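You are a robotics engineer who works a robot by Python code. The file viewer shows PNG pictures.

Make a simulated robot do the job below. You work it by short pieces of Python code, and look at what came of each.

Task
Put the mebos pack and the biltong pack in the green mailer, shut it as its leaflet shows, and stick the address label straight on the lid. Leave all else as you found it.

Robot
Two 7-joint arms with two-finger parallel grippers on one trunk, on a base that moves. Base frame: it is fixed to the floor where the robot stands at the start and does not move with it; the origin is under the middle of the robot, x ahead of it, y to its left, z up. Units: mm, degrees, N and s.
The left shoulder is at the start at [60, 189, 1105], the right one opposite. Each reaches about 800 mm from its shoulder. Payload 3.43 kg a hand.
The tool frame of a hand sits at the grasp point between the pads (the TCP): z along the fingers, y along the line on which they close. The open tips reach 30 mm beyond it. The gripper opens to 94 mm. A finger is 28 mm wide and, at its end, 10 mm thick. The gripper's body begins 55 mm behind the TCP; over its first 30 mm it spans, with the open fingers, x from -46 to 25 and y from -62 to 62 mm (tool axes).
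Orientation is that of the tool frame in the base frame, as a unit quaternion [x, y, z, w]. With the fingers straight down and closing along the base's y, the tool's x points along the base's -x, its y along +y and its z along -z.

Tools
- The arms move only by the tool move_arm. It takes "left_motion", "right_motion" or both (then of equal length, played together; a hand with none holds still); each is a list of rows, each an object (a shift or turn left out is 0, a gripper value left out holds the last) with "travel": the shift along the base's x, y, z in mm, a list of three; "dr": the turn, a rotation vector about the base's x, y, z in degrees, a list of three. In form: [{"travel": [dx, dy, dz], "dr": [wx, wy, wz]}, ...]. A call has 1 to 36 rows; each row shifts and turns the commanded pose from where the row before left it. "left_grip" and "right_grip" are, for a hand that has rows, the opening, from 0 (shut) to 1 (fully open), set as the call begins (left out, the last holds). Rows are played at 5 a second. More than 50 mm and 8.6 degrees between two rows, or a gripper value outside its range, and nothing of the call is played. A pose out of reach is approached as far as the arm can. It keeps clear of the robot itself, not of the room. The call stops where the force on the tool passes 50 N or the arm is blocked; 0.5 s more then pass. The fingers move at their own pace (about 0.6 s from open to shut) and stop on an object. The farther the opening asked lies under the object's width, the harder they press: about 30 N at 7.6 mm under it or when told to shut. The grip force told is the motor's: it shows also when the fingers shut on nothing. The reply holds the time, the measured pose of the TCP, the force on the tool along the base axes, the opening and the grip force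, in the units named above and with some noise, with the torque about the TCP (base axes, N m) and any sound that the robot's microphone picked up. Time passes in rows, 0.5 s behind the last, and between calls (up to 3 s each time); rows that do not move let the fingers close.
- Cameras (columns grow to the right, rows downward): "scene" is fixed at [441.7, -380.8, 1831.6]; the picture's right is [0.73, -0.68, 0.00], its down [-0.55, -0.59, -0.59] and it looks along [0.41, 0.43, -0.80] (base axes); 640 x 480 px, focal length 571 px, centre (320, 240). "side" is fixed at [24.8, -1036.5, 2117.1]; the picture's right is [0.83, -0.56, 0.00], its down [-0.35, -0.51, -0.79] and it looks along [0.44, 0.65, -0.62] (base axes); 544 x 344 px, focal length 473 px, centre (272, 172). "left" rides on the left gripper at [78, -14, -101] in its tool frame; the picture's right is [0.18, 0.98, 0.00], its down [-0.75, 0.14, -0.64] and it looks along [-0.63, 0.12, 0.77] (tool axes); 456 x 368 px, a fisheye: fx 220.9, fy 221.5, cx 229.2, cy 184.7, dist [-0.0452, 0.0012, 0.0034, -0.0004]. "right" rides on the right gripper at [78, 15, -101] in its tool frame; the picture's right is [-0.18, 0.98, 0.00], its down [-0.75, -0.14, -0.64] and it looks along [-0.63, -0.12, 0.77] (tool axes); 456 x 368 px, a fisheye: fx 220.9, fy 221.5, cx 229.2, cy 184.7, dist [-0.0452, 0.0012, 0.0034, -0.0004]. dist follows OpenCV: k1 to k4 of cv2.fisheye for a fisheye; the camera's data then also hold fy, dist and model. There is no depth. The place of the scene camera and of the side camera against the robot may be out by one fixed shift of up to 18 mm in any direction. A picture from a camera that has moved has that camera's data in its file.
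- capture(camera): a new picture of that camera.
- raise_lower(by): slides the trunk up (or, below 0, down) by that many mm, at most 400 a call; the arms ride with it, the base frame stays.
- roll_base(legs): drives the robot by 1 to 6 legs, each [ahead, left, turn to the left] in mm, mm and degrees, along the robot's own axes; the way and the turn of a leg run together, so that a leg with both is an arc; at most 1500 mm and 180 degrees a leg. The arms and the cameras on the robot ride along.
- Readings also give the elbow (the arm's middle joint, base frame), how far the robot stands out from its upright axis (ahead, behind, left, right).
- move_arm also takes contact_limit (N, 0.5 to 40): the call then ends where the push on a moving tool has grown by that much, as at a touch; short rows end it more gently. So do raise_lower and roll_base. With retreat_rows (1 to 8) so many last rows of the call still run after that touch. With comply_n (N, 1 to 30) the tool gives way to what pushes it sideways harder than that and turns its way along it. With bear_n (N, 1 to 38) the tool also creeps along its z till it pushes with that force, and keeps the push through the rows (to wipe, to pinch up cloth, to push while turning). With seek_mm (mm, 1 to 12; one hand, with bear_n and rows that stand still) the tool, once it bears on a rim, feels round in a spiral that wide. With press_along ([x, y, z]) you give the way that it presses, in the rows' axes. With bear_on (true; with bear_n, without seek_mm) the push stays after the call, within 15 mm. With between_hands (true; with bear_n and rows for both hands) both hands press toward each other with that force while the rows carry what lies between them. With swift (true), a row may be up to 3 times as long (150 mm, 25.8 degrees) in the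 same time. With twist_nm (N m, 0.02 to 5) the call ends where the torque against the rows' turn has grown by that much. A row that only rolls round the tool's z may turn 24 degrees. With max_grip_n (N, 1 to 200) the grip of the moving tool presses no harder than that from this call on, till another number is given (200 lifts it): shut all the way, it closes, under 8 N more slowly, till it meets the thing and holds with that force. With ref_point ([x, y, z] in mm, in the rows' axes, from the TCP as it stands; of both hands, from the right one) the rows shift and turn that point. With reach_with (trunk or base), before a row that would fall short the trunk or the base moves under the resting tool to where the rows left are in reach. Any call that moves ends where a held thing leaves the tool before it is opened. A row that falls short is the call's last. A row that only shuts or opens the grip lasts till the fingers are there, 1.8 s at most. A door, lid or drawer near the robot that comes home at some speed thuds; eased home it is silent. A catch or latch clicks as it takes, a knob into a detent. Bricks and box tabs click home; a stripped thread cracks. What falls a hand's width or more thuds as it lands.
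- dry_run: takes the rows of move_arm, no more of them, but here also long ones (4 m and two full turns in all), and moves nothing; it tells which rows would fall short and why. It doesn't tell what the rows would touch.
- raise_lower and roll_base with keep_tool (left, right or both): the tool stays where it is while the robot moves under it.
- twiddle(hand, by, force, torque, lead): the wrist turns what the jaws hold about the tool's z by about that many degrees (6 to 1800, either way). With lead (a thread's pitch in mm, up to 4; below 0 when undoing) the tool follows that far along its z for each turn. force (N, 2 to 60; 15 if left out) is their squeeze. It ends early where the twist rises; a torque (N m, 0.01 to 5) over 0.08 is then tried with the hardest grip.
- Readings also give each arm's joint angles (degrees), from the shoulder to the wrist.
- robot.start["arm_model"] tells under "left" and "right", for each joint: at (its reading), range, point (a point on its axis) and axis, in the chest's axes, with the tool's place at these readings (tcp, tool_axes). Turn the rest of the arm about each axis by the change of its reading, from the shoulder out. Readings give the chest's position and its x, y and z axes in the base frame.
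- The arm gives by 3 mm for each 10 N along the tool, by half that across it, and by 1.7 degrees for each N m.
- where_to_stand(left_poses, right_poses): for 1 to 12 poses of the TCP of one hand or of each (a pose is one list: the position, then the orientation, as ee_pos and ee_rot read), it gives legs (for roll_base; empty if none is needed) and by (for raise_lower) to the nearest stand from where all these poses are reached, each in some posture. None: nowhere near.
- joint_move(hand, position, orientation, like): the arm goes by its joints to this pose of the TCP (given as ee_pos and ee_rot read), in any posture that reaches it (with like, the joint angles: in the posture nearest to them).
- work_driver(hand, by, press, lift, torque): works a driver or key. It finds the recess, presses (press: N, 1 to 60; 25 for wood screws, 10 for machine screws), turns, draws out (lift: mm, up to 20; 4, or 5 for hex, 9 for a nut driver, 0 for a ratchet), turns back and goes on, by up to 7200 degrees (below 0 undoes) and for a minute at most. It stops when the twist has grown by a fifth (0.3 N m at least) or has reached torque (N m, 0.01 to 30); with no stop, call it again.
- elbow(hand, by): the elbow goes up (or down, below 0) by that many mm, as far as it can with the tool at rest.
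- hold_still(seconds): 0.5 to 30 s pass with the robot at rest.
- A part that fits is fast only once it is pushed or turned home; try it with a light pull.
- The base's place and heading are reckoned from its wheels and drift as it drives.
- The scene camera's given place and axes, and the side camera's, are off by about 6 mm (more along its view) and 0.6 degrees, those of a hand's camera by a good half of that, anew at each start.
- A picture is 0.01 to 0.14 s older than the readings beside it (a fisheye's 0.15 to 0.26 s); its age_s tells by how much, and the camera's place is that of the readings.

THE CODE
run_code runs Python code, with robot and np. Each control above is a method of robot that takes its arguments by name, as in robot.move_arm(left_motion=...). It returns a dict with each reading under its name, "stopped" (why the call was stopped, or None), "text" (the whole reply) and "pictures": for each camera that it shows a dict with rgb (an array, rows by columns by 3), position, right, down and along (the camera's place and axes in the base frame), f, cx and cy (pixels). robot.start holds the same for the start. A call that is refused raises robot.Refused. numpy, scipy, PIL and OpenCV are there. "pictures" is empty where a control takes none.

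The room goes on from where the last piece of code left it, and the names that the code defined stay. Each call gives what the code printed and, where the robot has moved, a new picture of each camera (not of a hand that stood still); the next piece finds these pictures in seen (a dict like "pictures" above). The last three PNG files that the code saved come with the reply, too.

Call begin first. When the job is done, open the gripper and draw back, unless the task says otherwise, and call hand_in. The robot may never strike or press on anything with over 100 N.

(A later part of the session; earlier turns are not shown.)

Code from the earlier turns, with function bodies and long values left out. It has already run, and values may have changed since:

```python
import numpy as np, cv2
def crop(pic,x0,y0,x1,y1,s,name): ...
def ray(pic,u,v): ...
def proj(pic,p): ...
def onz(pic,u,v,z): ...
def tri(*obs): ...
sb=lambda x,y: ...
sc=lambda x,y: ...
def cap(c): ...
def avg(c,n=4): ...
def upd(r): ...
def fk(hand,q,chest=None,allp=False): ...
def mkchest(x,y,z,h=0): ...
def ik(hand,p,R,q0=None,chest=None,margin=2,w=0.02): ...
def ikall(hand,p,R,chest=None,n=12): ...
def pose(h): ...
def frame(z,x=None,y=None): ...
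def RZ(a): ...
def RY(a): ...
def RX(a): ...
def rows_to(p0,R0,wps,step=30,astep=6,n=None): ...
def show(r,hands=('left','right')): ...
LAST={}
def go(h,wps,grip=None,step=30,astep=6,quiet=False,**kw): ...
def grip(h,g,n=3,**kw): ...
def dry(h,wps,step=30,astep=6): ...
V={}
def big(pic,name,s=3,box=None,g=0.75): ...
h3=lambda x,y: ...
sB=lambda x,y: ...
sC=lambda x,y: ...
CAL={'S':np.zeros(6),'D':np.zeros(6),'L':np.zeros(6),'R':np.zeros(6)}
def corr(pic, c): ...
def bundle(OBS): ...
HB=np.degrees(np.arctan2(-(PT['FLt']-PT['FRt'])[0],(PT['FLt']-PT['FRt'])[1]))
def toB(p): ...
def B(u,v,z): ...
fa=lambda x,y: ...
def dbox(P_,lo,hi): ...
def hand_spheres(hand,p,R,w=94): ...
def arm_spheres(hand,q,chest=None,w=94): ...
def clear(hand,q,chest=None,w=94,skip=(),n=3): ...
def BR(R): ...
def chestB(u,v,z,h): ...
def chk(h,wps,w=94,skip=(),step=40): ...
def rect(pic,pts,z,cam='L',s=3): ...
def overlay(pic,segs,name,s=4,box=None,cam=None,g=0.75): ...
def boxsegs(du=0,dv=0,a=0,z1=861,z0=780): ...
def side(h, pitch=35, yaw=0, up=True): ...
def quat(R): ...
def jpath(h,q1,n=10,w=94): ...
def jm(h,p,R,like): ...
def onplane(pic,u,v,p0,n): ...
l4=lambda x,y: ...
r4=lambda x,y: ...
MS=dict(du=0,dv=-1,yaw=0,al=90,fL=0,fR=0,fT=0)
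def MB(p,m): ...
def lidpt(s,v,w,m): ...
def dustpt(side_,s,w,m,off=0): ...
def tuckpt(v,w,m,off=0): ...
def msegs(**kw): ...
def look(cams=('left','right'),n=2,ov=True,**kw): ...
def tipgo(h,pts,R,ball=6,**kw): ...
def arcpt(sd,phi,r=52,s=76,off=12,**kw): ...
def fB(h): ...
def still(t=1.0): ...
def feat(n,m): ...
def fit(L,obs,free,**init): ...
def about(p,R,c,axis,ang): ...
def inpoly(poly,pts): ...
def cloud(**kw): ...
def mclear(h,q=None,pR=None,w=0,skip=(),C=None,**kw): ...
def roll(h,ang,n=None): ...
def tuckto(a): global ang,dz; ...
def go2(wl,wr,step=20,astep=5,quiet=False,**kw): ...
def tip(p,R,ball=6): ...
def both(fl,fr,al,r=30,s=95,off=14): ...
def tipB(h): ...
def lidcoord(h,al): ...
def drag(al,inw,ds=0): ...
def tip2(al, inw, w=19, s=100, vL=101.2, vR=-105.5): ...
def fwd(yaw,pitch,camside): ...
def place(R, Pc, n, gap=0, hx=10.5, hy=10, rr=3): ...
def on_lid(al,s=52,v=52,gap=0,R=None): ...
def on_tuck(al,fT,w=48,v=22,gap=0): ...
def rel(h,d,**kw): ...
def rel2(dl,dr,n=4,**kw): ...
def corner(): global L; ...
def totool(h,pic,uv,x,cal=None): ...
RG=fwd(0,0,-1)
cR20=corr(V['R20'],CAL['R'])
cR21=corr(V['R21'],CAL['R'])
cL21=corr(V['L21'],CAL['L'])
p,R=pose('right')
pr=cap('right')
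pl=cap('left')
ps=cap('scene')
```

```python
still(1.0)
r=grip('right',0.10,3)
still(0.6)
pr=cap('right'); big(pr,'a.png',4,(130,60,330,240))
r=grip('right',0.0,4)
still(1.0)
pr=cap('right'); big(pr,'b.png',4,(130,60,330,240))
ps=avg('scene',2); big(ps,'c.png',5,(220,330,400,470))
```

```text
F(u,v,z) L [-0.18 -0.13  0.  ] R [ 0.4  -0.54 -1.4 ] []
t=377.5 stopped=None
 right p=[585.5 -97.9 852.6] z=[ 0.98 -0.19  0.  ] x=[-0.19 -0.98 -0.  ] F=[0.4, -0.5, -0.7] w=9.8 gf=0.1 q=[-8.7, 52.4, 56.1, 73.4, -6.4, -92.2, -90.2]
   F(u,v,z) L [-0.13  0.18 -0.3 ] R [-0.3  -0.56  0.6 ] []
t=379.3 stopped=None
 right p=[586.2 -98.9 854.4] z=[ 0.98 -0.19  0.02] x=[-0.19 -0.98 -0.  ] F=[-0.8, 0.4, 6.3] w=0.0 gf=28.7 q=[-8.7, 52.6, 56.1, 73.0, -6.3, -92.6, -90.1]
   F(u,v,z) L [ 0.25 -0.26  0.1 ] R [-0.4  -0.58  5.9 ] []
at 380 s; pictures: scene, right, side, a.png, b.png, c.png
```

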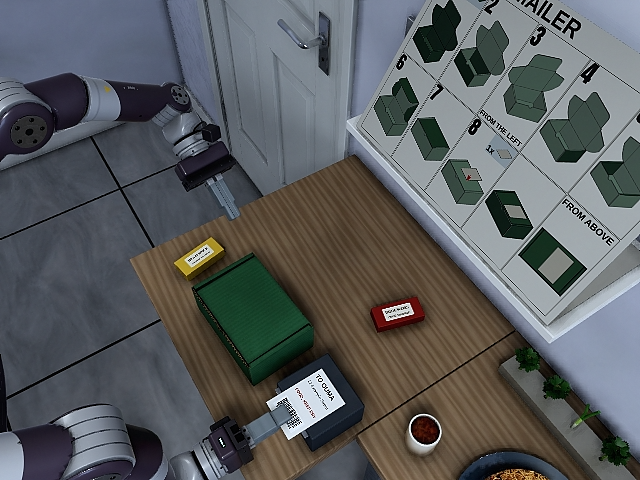

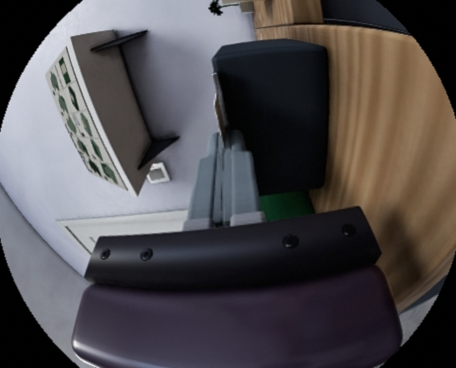

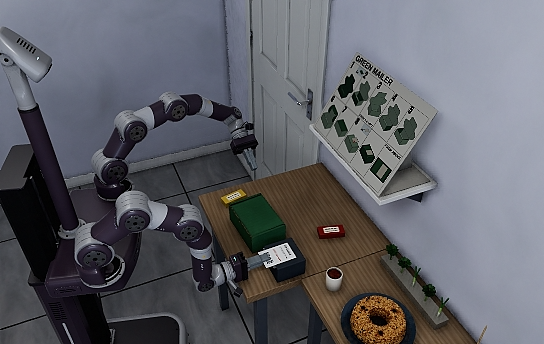

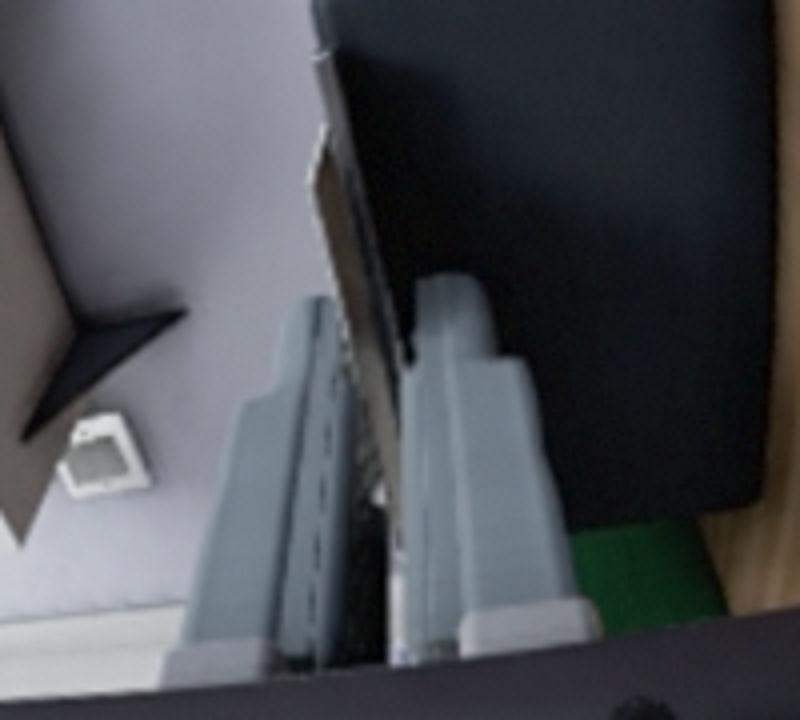

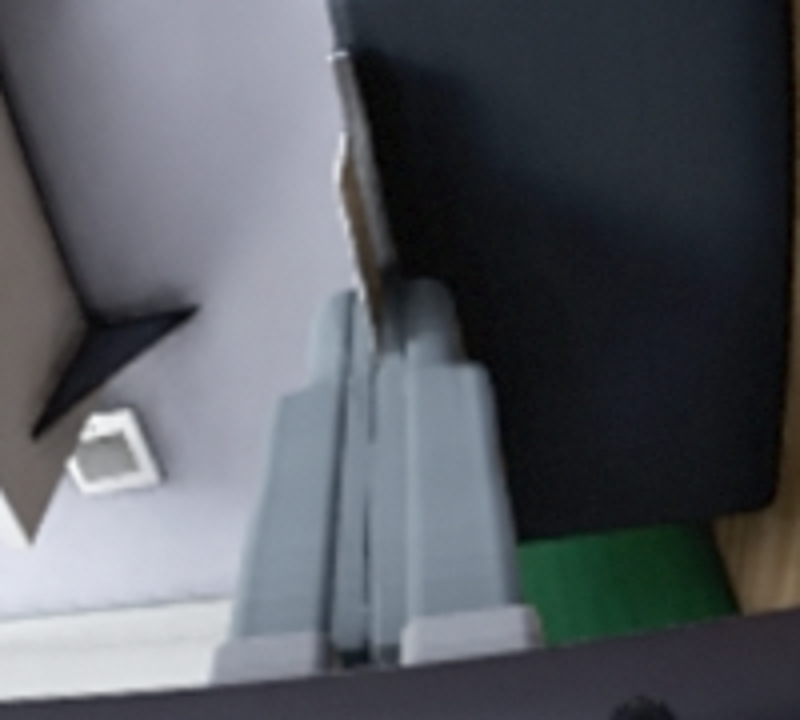

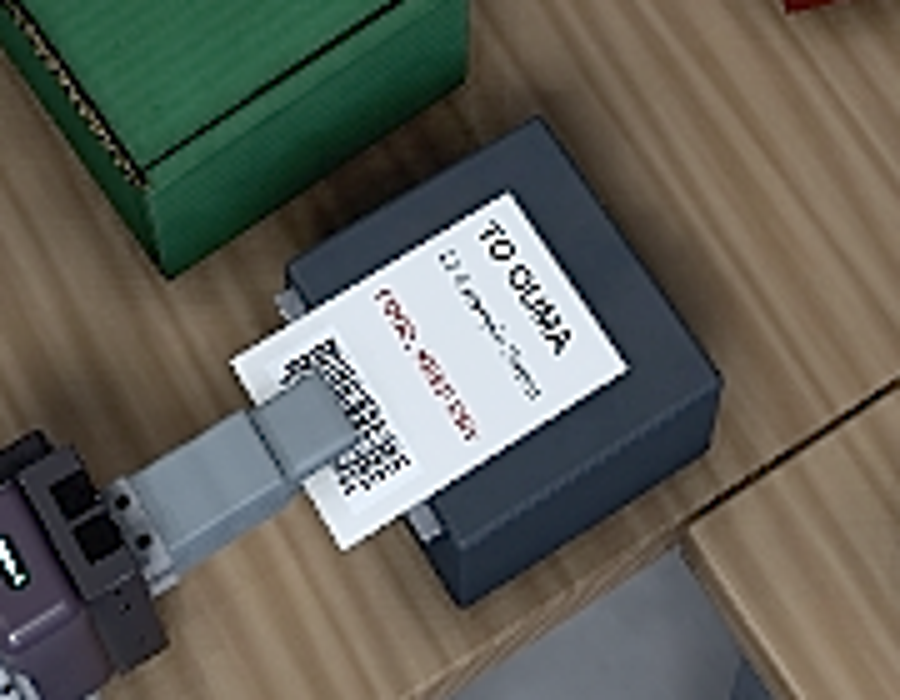

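```python
def mv(h,d,dr=(0,0,0),n=2,**kw):
    rows=[{'travel':(RZ(HB)@np.array(d,float)/n).tolist(),'dr':(RZ(HB)@np.array(dr,float)/n).tolist()}]*n
    r=upd(robot.move_arm(**{h+'_motion':rows},**kw)); LAST.update(r['pictures']); show(r,(h,)); return r
r=mv('right',(0,0,2.5)); still(0.8)
r=mv('right',(0,0,1.5)); still(0.8)
pr=cap('right'); big(pr,'a.png',4,(130,60,330,240))
print(r['text'])
```

```text
t=380.8 stopped=None
 right p=[586.2 -98.9 854.6] z=[ 0.98 -0.19  0.01] x=[-0.19 -0.98 -0.  ] F=[-0.4, 0.3, 1.9] w=0.0 gf=27.9 q=[-8.7, 52.3, 56.1, 73.3, -6.3, -92.5, -90.1]
   F(u,v,z) L [-0.68  0.38  0.9 ] R [ 0.25 -0.26 -0.2 ] []
t=382.2 stopped=None
 right p=[584.3 -98.  855.8] z=[ 0.98 -0.18  0.  ] x=[-0.18 -0.98 -0.01] F=[-0.5, 0.8, -0.2] w=0.0 gf=28.4 q=[-8.8, 51.4, 56.3, 74.1, -6.3, -92.2, -90.1]
   F(u,v,z) L [0.61 0.01 0.2 ] R [-0.91  0.55 -0.1 ] []
clock: 382.2
left_ee_pos: [756.2, 216.3, 1010.5]
left_ee_rot: [-0.598, 0.656, -0.31, -0.342]
left_force: [-0.6, 0.1, -0.2]
left_moment: [-0.01, 0.0, -0.01]
left_gripper_width: 0.0
left_gripper_force: 20.9
left_joint angles: [27.9, 39.6, 29.6, 55.9, -123.2, -76.0, -123.2]
left_elbow: [528.7, 373.7, 1256.5]
right_ee_pos: [584.3, -98.0, 855.8]
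right_ee_rot: [0.449, -0.544, 0.544, -0.454]
right_force: [-0.5, 0.8, -0.2]
right_moment: [-0.07, -0.03, -0.02]
right_gripper_width: 0.0
right_gripper_force: 28.4
right_joint angles: [-8.8, 51.4, 56.3, 74.1, -6.3, -92.2, -90.1]
right_elbow: [354.2, -53.5, 1129.6]
right joints allow a turn about the tool's z of: [260.0, -80.0]
trunk travel left (down, up): [-682.0, 308.0]
robot x, y, heading: [132.0, 224.8, -25.6]
stands out: [600.0, 264.0, 483.0, 266.0]
chest position: [134.0, 219.4, 1110.0]
chest axes: [[0.9009, -0.4341, -0.0021], [0.4341, 0.9009, -0.0008], [0.0023, -0.0002, 1.0]]
at 383 s; pictures: scene, side, a.png
```

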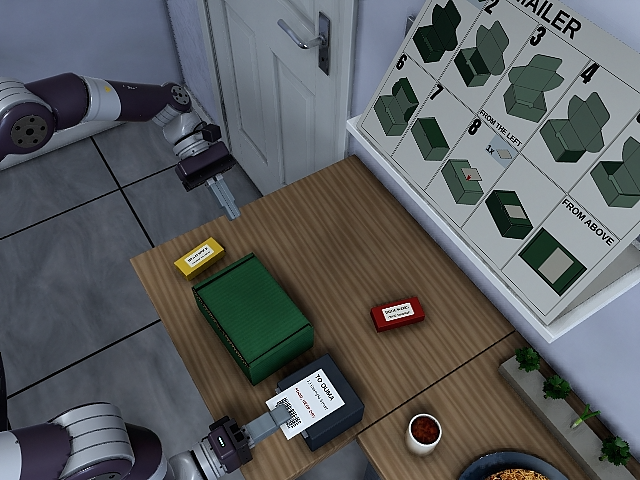

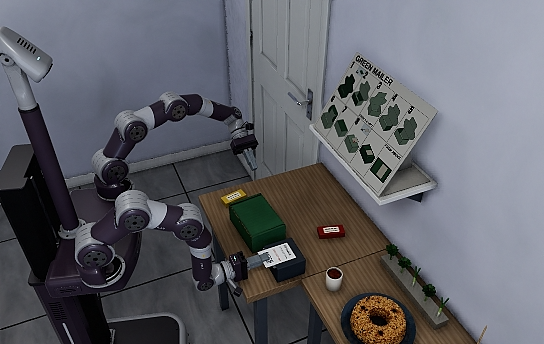

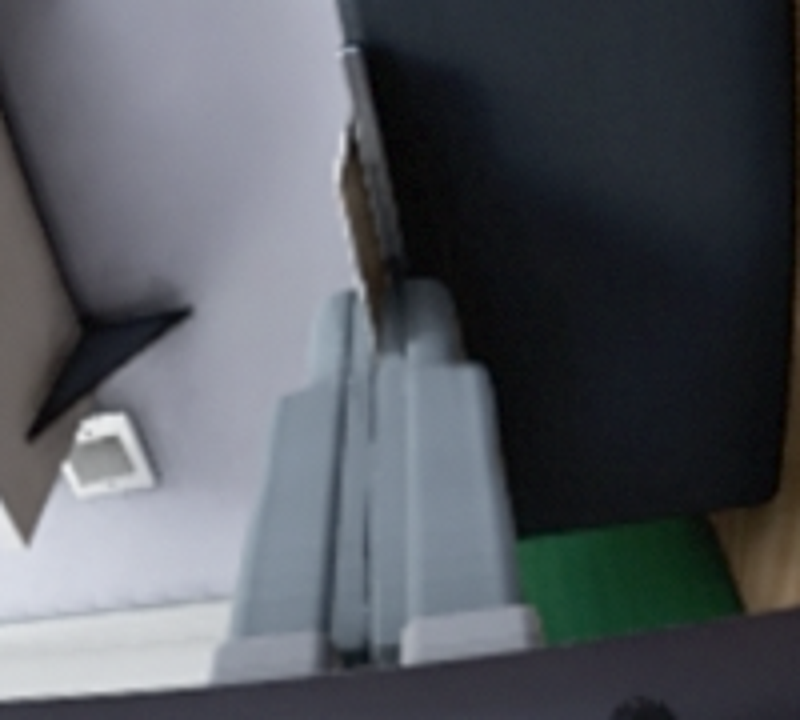

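```python
r=mv('right',(-2,0,10),n=5,contact_limit=6); still(0.8)
pr=cap('right'); big(pr,'a.png',4,(130,40,330,240))
pl=cap('left'); big(pl,'b.png',6,(200,0,360,110))
ps=avg('scene',2); big(ps,'c.png',5,(220,330,400,470))
```

```text
t=384.5 stopped=None
 right p=[584.9 -97.9 865.4] z=[ 0.98 -0.18  0.  ] x=[-0.18 -0.98 -0.01] F=[-0.2, -0.8, 0.0] w=0.0 gf=27.8 q=[-8.7, 49.0, 56.7, 76.1, -6.4, -92.1, -90.1]
   F(u,v,z) L [-0.39 -0.07  0.3 ] R [-0.72  0.07 -0.5 ] []
at 385 s; pictures: scene, right, side, a.png, b.png, c.png
```

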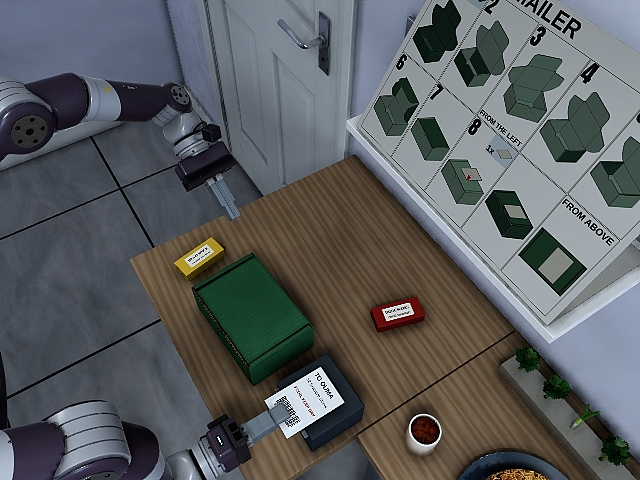

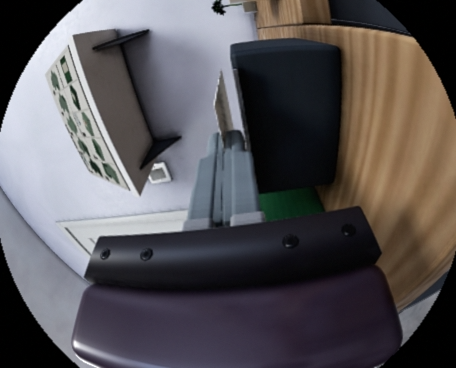

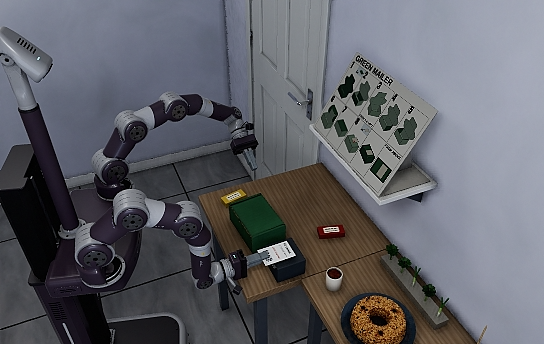

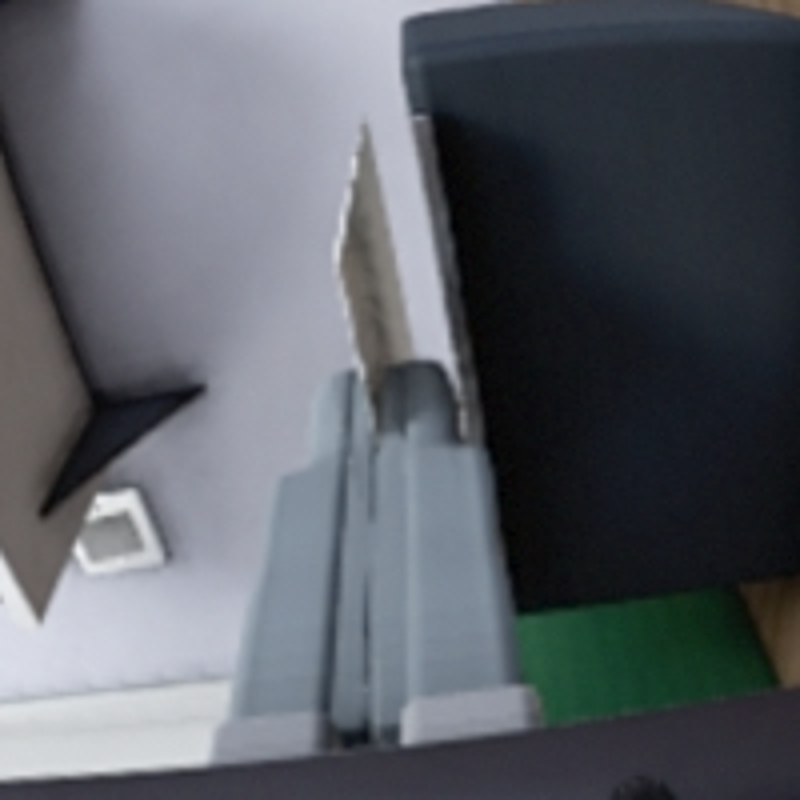

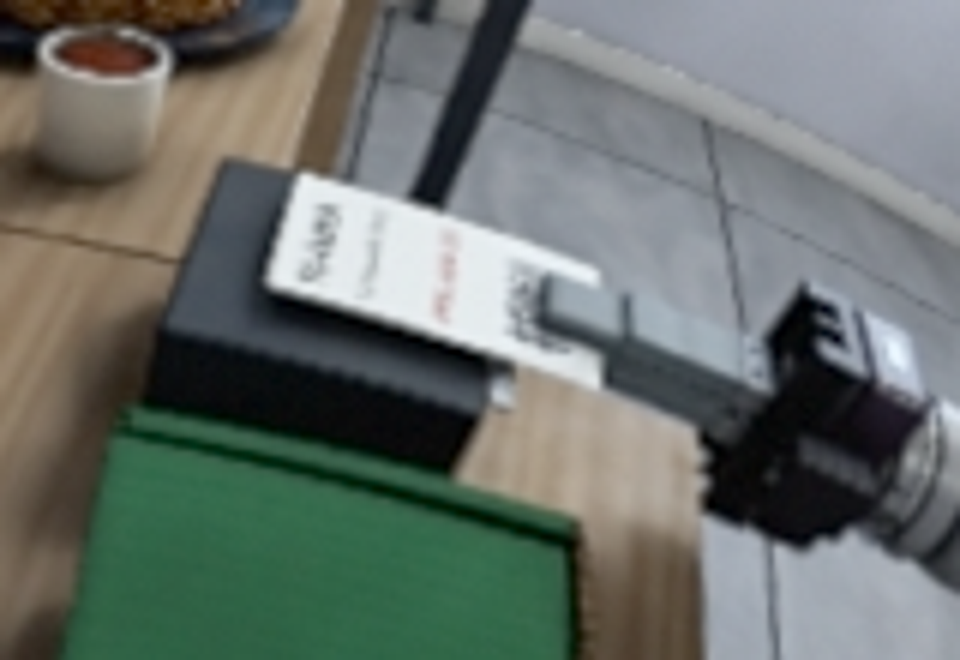

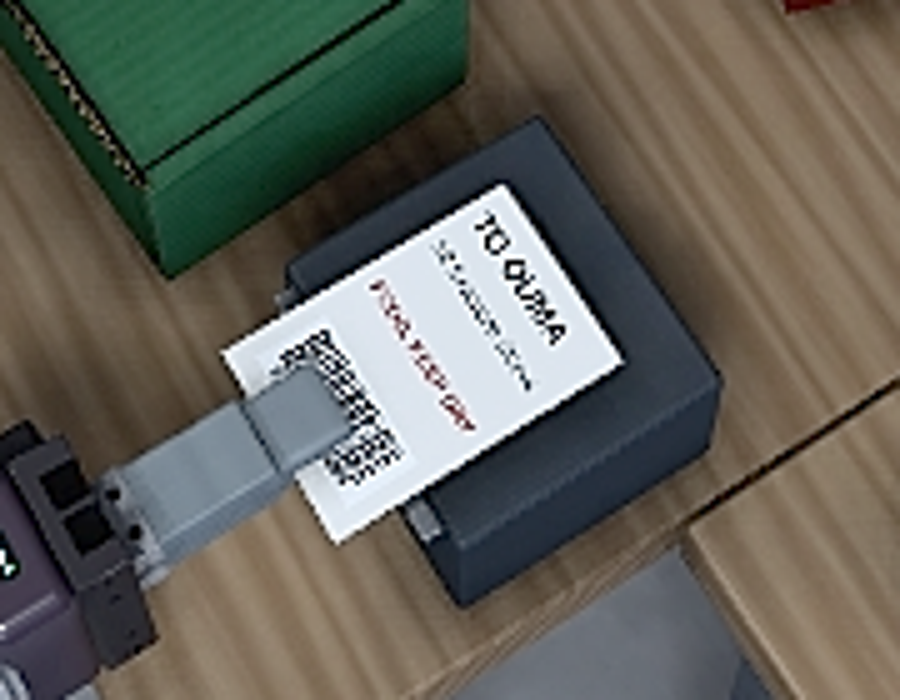

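```python
r=mv('right',(0,0,60),n=5); still(0.6)
ps=avg('scene',6); PS0=ps
big(ps,'a.png',7,(180,240,330,400),0.6)
overlay(ps,msegs(),'b.png',7,(180,240,330,400),'S',0.6)
pr=avg('right',2); big(pr,'c.png',4,(130,40,330,240))
print(CAL)
```

```text
t=386.8 stopped=None
 right p=[582.5 -97.4 926.1] z=[ 0.98 -0.19 -0.  ] x=[-0.19 -0.98 -0.  ] F=[0.4, 0.8, -0.7] w=0.0 gf=28.2 q=[-8.7, 35.8, 57.1, 86.2, -6.3, -89.3, -89.8]
   F(u,v,z) L [ 1.12  1.12 -0.7 ] R [0.39 0.07 0.2 ] []
{'S': array([-2.38, 11.77, 12.24, -1.06, -0.35, -0.11]), 'D': array([-8.51,  2.86, -2.85, -0.34, -0.34,  0.1 ]), 'L': array([ 2.44,  1.07, -2.55, -0.18, -0.23, -0.  ]), 'R': array([ 0.57,  0.76,  2.14,  0.05, -0.02, -0.05])}
at 387 s; pictures: scene, right, side, a.png, b.png, c.png
```

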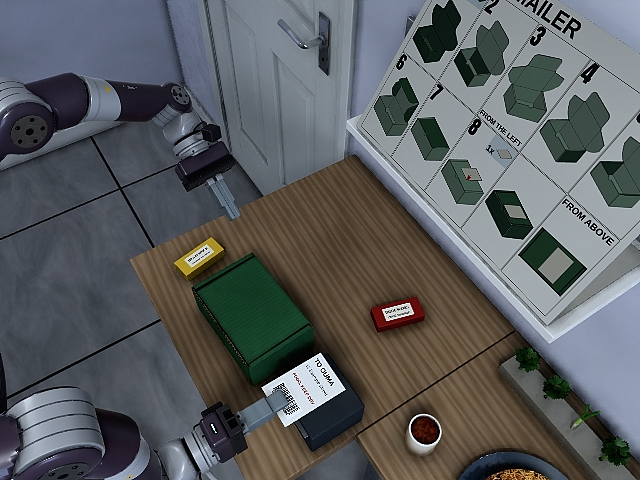

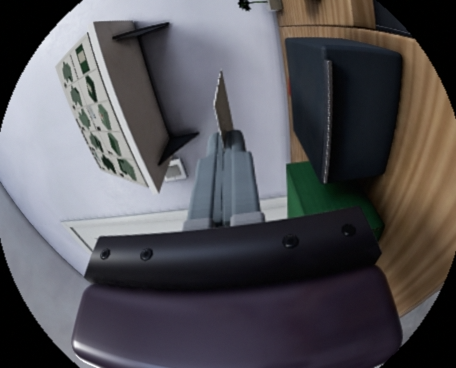

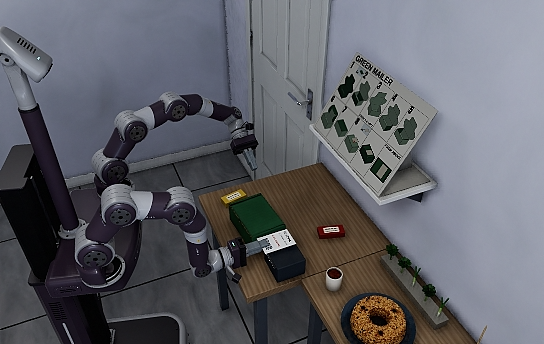

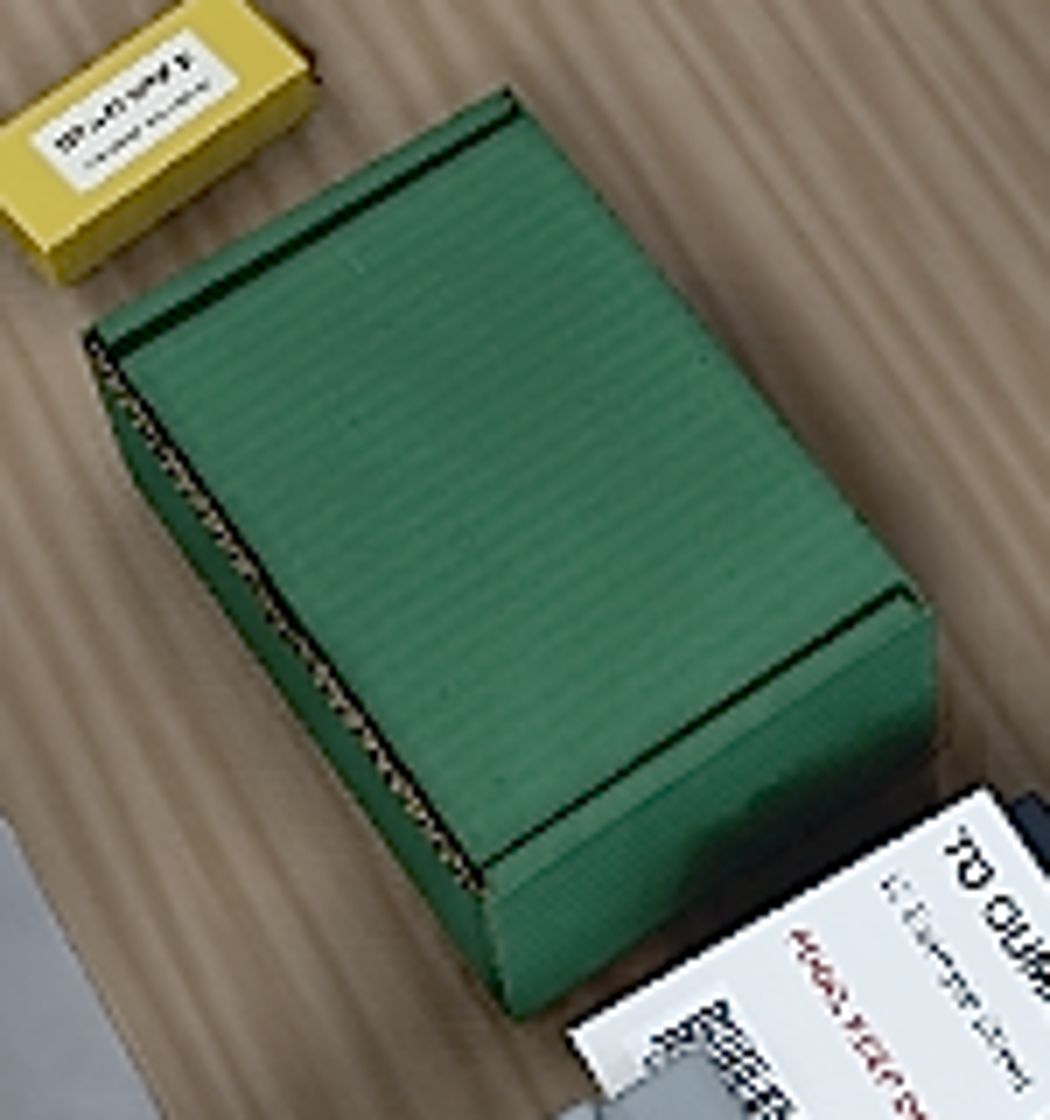

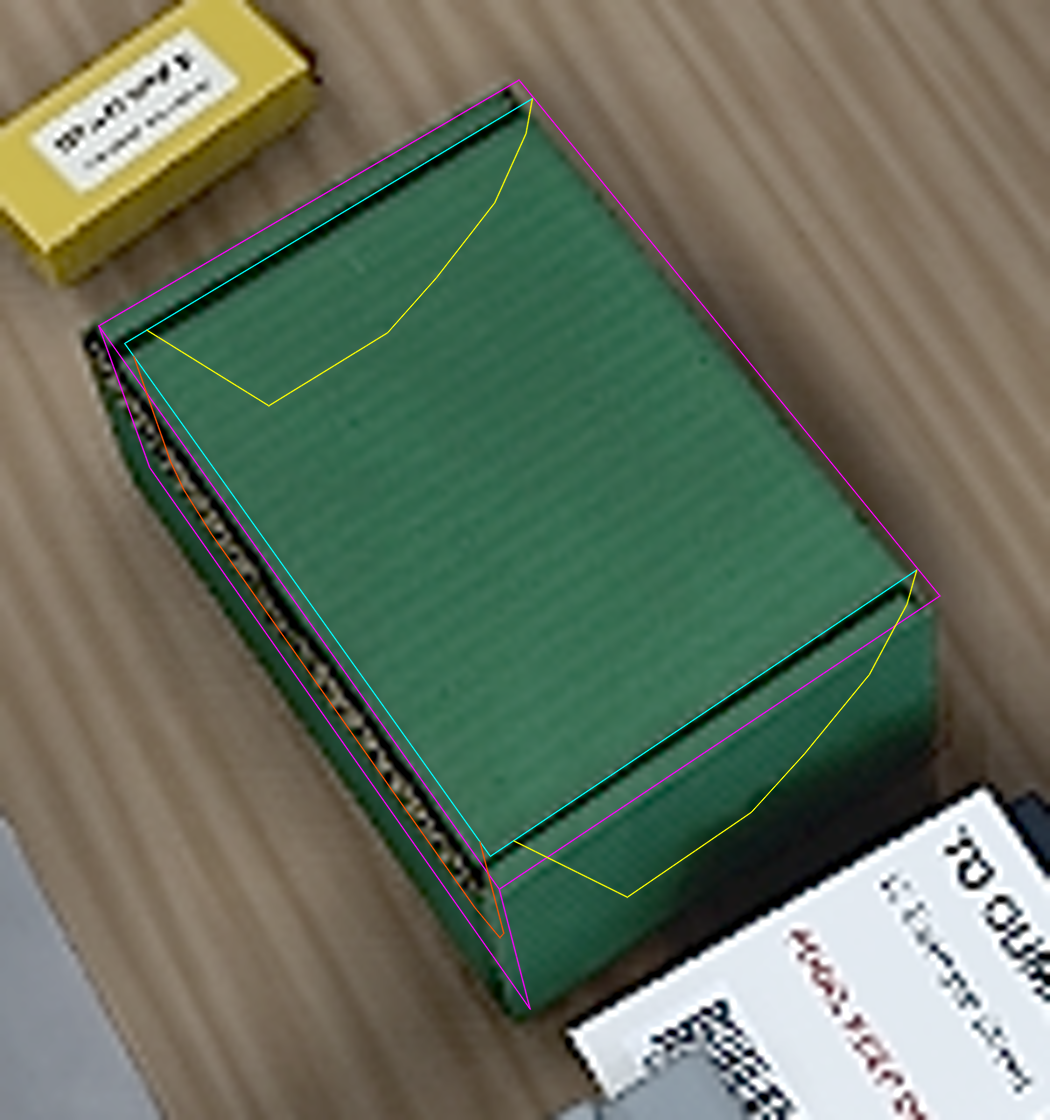

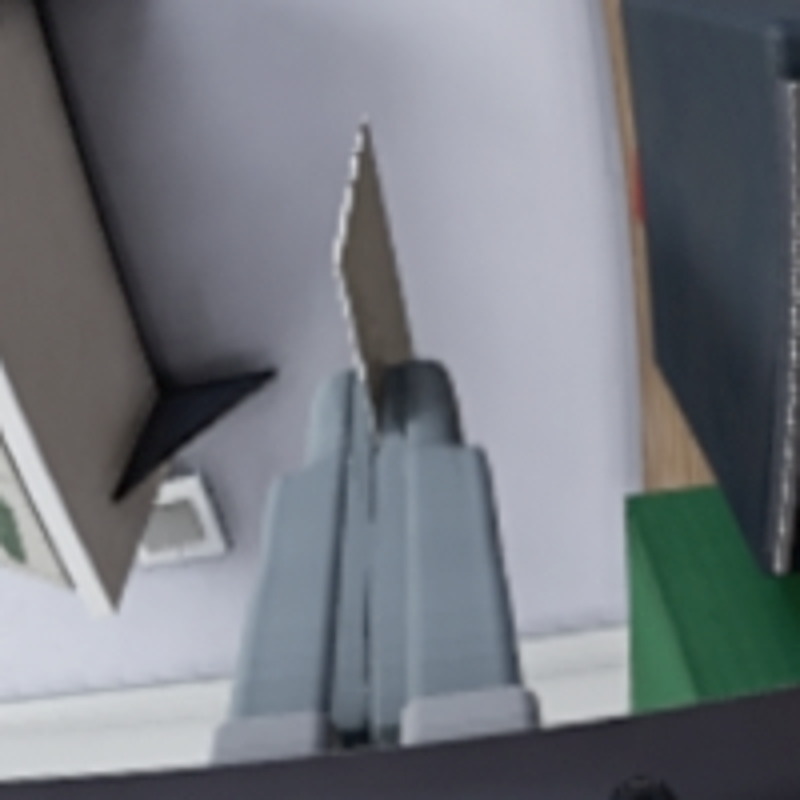

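```python
Sc=corr(PS0,CAL['S'])
def px(xy,o,s): return np.array(o)+(np.array(xy,float)+.5)/s-.5
for name,pts in (('rim',[(83,337),(508,87),(935,612),(487,903)]),('lid',[(122,362),(522,113),(900,580),(481,860)])):
    Q=np.array([toB(onz(Sc,*px(q,(180,240),7),862)) for q in pts]); print(name); print(Q.round(1), Q.mean(0).round(1))
    for i,j,off in ((0,1,0),(3,2,0),(3,0,90),(2,1,90)):
        d=Q[j]-Q[i]; print('  len',np.linalg.norm(d).round(1),'yaw',(np.degrees(np.arctan2(d[1],d[0]))-off).round(2))
big(PS0,'a.png',10,(250,340,360,440),0.9)
pl=avg('left',3); PL0=pl
overlay(pl,msegs(),'b.png',5,(170,0,370,220),'L',0.6)
big(pl,'c.png',5,(170,0,370,220),0.6)
```

```text
rim
[[  13.7   97.3  862. ]
 [ 152.6  107.3  862. ]
 [ 167.2 -100.8  862. ]
 [  28.9 -108.7  862. ]] [ 90.6  -1.2 862. ]
  len 139.2 yaw 4.16
  len 138.5 yaw 3.27
  len 206.5 yaw 4.22
  len 208.6 yaw 4.02
lid
[[ 19.3  84.2 862. ]
 [151.6  97.2 862. ]
 [164.4 -87.8 862. ]
 [ 33.1 -97.7 862. ]] [ 92.1  -1.  862. ]
  len 132.9 yaw 5.63
  len 131.6 yaw 4.29
  len 182.4 yaw 4.34
  len 185.5 yaw 3.94
at 387 s; pictures: a.png, b.png, c.png
```

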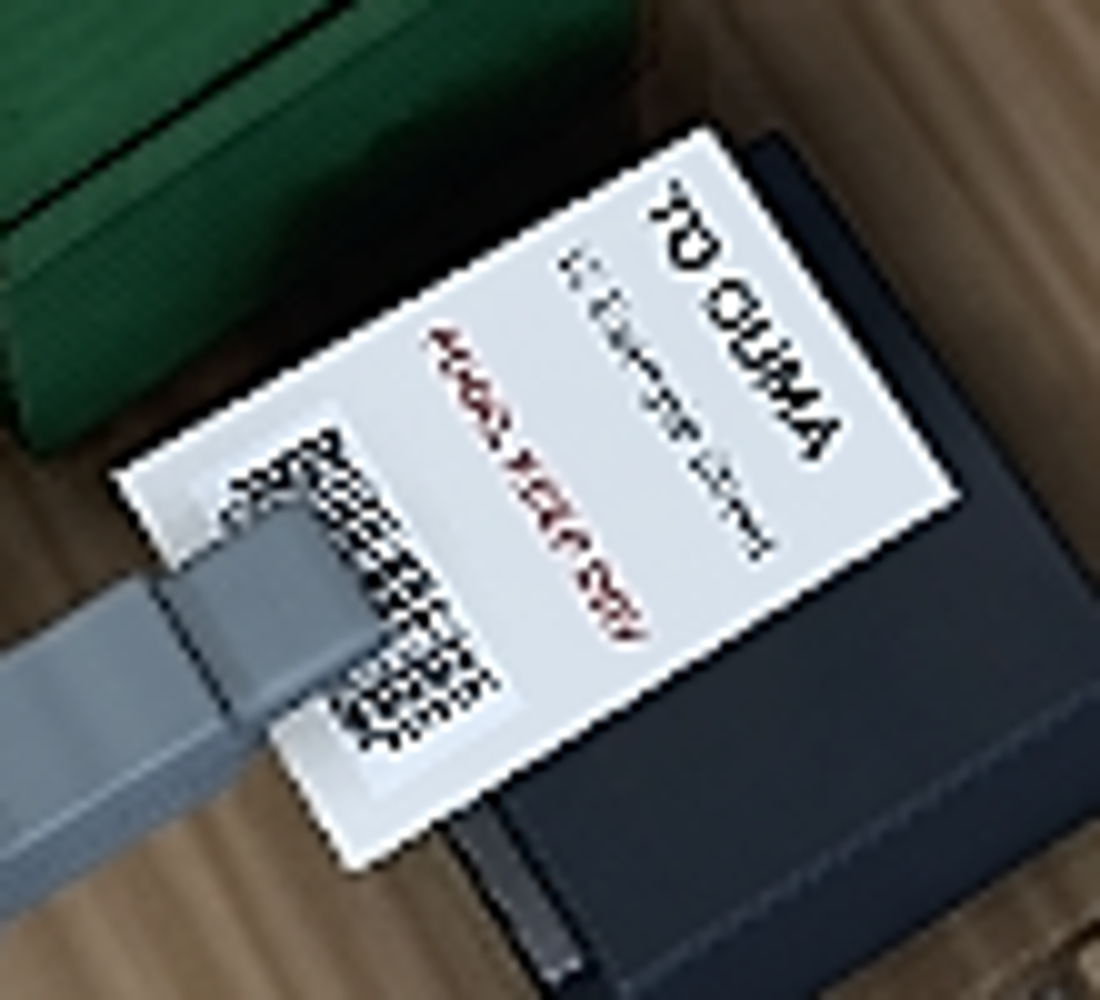

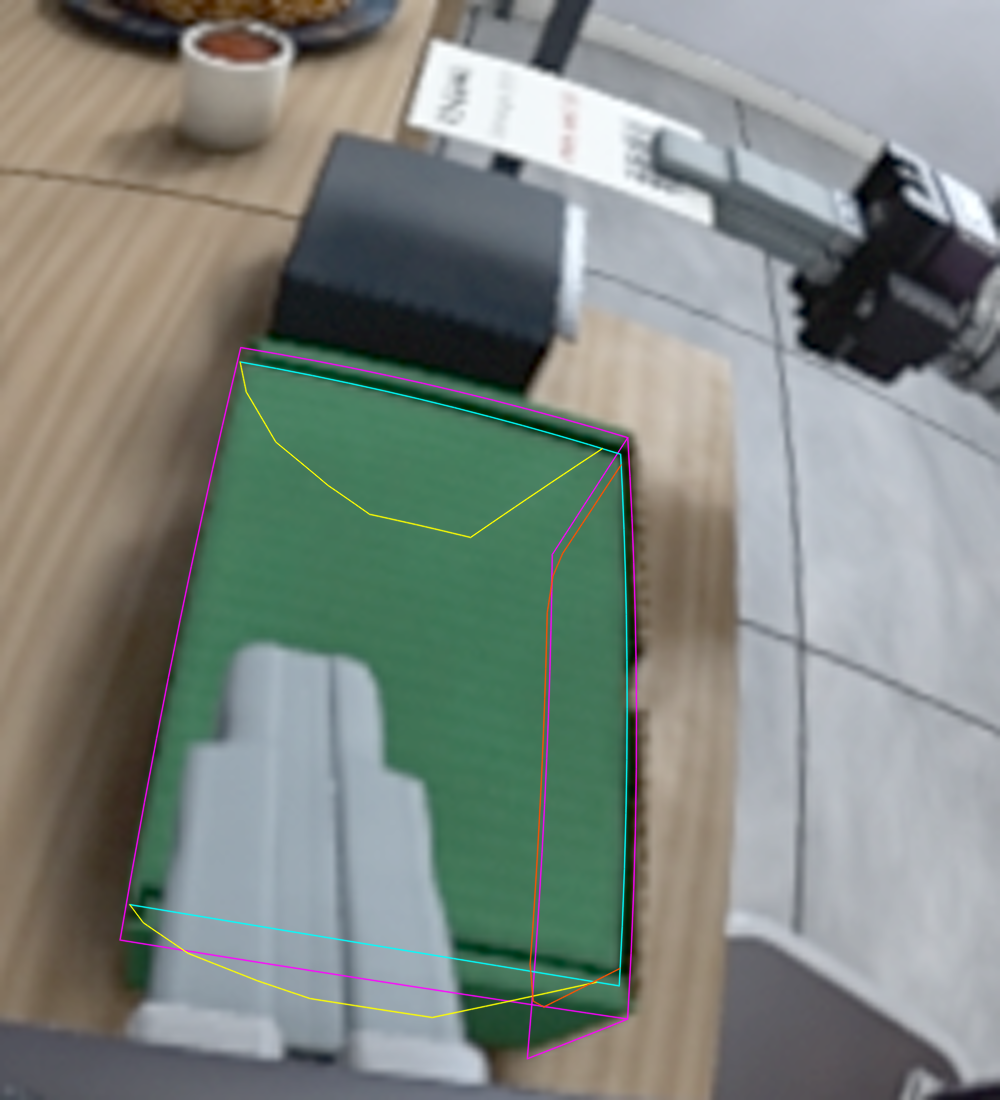

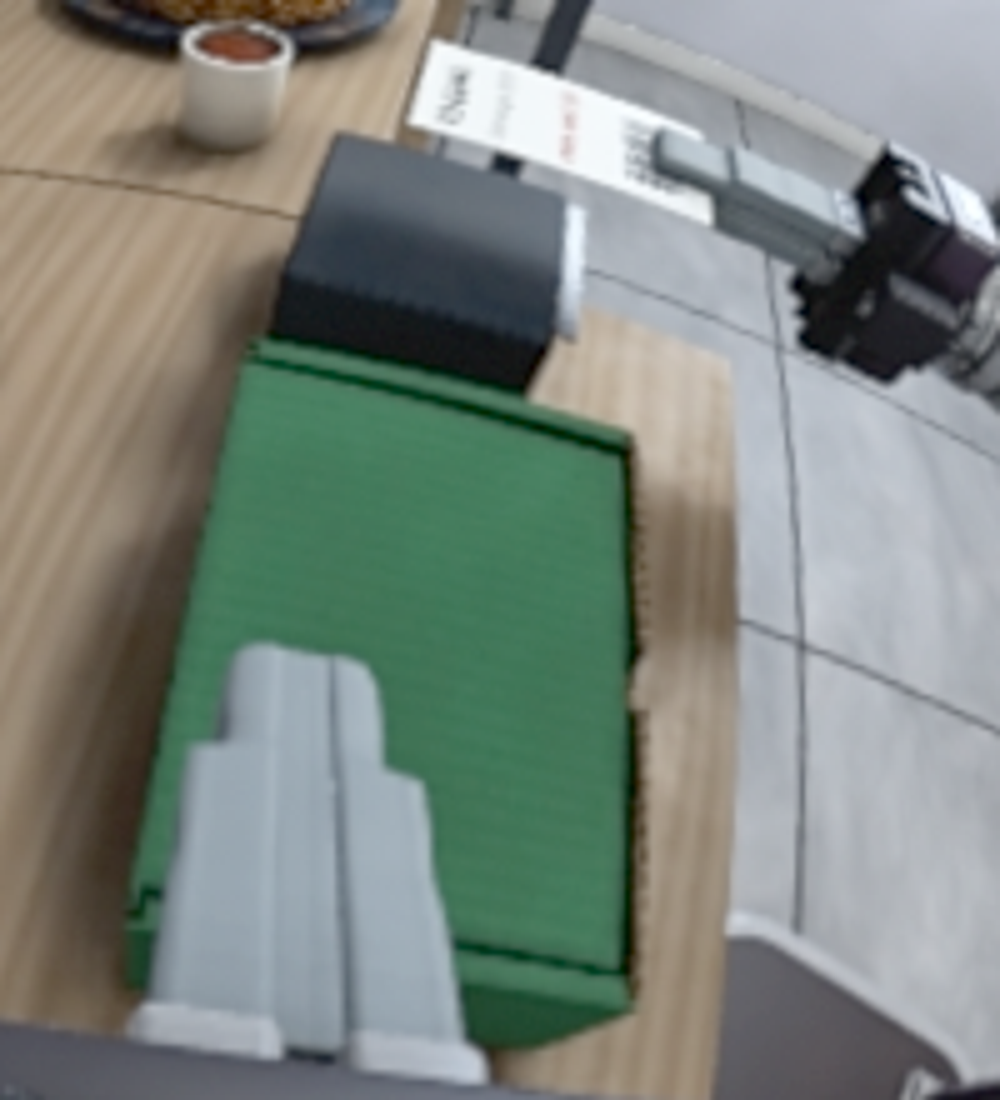

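```python
MS.update(du=22.5,dv=-1.5,yaw=4.1)
pT,RT=pose('right')
lab=[(108,470),(705,124),(962,493),(353,877)]
Q=np.array([onz(Sc,*px(q,(250,340),10),pT[2]+0.5) for q in lab]); print(np.array([toB(q) for q in Q]).round(1), toB(pT))
QT=(Q-pT)@RT; print('tool',QT.round(1),QT.mean(0).round(1))
for i,j,off in ((0,1,0),(3,2,0),(3,0,90),(2,1,90)):
    d=toB(Q[j])-toB(Q[i]); print('  len',np.linalg.norm(d).round(1),'yaw',(np.degrees(np.arctan2(d[1],d[0]))-off).round(2))
zb=RZ(-HB)@RT[:,2]; print('hand yaw',np.degrees(np.arctan2(zb[1],zb[0])), 'pitch',np.degrees(np.arcsin(zb[2])))
Lc=corr(PL0,CAL['L'])
labL=[(712,224),(408,122),(433,40),(702,132)]
for a,b in zip(lab,labL):
    t=tri((Sc,*px(a,(250,340),10)),(Lc,*px(b,(170,0),5))); print(toB(t[0]).round(1),t[1],((t[0]-pT)@RT).round(1))
# right camera: corners intersected with tool plane y=0
Rc=corr(pr,CAL['R'])
for nm,xy in (('far-right',(365,117)),('near-right',(337,265))):
    o_,d_=ray(Rc,*px(xy,(130,40),4)); ot=(o_-pT)@RT; dt=d_@RT
    t=(39-ot[0])/dt[0]; print(nm,(ot+t*dt).round(1))
```

```text
[[  22.3 -173.   926.6]
 [ 135.8 -174.2  926.6]
 [ 136.3 -250.4  926.6]
 [  22.5 -250.6  926.6]] [  13.95 -209.2   926.1 ]
tool [[-36.3  -0.4   8.1]
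 [-36.    0.  121.6]
 [ 40.2  -0.1 122.7]
 [ 41.3  -0.6   8.9]] [ 2.3 -0.3 65.3]
  len 113.5 yaw -0.62
  len 113.8 yaw 0.12
  len 77.7 yaw 0.12
  len 76.2 yaw 0.36
hand yaw -0.4704899468899743 pitch 0.2175127772759097
[  23.8 -172.   923.1] [1.1, 1.1] [-37.2   3.1   9.6]
[ 136.9 -172.8  923. ] [0.2, 0.2] [-37.4   3.7 122.6]
[ 136.9 -249.1  922.5] [0.4, 0.4] [ 38.9   4.  123.3]
[  23.  -249.   921.4] [0.1, 0.1] [39.8  4.6  9.4]
far-right [ 39.   -0.8 130.7]
near-right [39.  -0.3 10.9]
at 387 s; pictures: none, as the robot has not moved
```

```python
RP=fwd(3.9,11,-1)
LF=np.array([2.0,0,122.5])
def labpose(zf,uf=126.8,vc=-20,R=None):
    R=RP if R is None else R
    return (MB((uf,vc,zf),MS)-R@LF,R)
LABT=np.array([(-36.3,0,9),(-36.3,0,122.5),(40.3,0,122.5),(40.3,0,9)])
def labsegs():
    p,R=pose('right'); Q=p+LABT@R.T; return [(list(Q)+[Q[0]],(255,0,0))]
w1=labpose(912); w2=labpose(883)
print(toB(w1[0]),toB(w2[0]))
chk('right',[w1,w2,labpose(863)],0)
dry('right',[w1,w2,labpose(863)])
```

```text
[ 30.48 -23.43 935.4 ] [ 30.48 -23.43 906.4 ]
worst (6, 'box', 'hand', array([ 30., -23., 886.])) end q [-39.7  42.4  49.2  80.2  21.1 -71.4 -92.2]
every row is in reach
at 387 s; pictures: scene, side
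```

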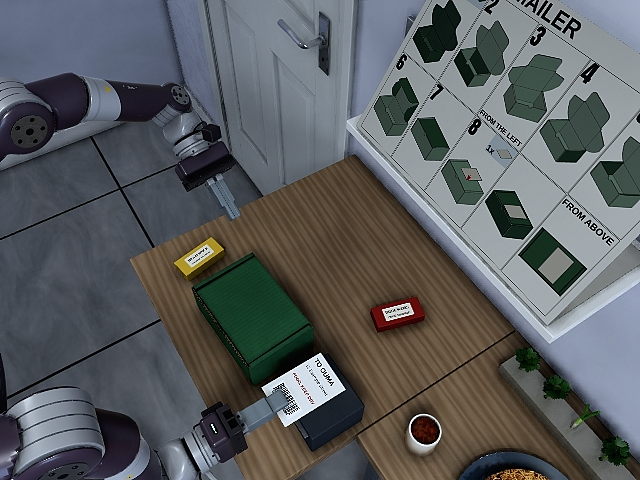

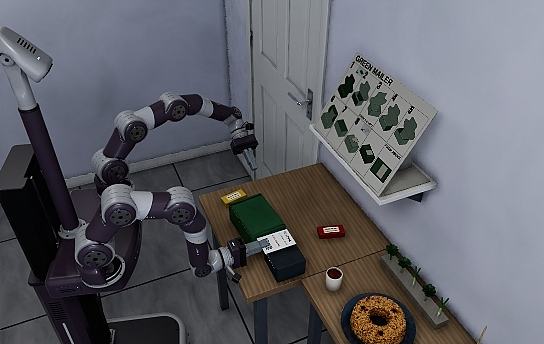

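```python
go('right',[w1],step=15,astep=2)
go('right',[w2],step=8,astep=2)
still(0.6)
def rimsegs():
    return [([MB(p,MS) for p in [(0,103,862),(0,-103,862),(138,-103,862),(138,103,862),(0,103,862)]],(255,0,255))]
def tgt(z=863,vc=-20):
    return [([MB(p,MS) for p in [(13.2,vc+38.3,z),(126.8,vc+38.3,z),(126.8,vc-38.3,z),(13.2,vc-38.3,z),(13.2,vc+38.3,z)]],(255,255,0))]
def see3(ov=True,n=3):
    global PS1,PL1,PR1
    PS1=avg('scene',n); PL1=avg('left',2); PR1=avg('right',2)
    sg=(labsegs()+rimsegs()+tgt()) if ov else []
    overlay(PS1,sg,'a.png',7,(180,240,330,400),'S',0.6)
    overlay(PL1,sg,'b.png',5,(170,20,370,220),'L',0.6)
    overlay(PR1,sg,'c.png',5,(160,30,340,230),'R',0.6)
see3()
```

```text
t=390.4 stopped=None
 right p=[633.7  82.1 935.2] z=[ 0.98 -0.11 -0.19] x=[-0.11 -0.99 -0.01] F=[-0.3, -0.2, -0.1] w=0.0 gf=28.1 q=[-39.2, 32.6, 49.0, 86.8, 20.9, -68.5, -93.3]
t=391.6 stopped=None
 right p=[630.5  81.8 906.3] z=[ 0.98 -0.11 -0.19] x=[-0.11 -0.99 -0.01] F=[-0.7, 0.0, -0.7] w=0.0 gf=27.9 q=[-39.4, 37.9, 49.9, 83.1, 20.7, -70.8, -92.4]
   F(u,v,z) L [0.89 0.67 0.7 ] R [-0.05  0.3   0.4 ] []
at 392 s; pictures: scene, right, side, a.png, b.png, c.png
```

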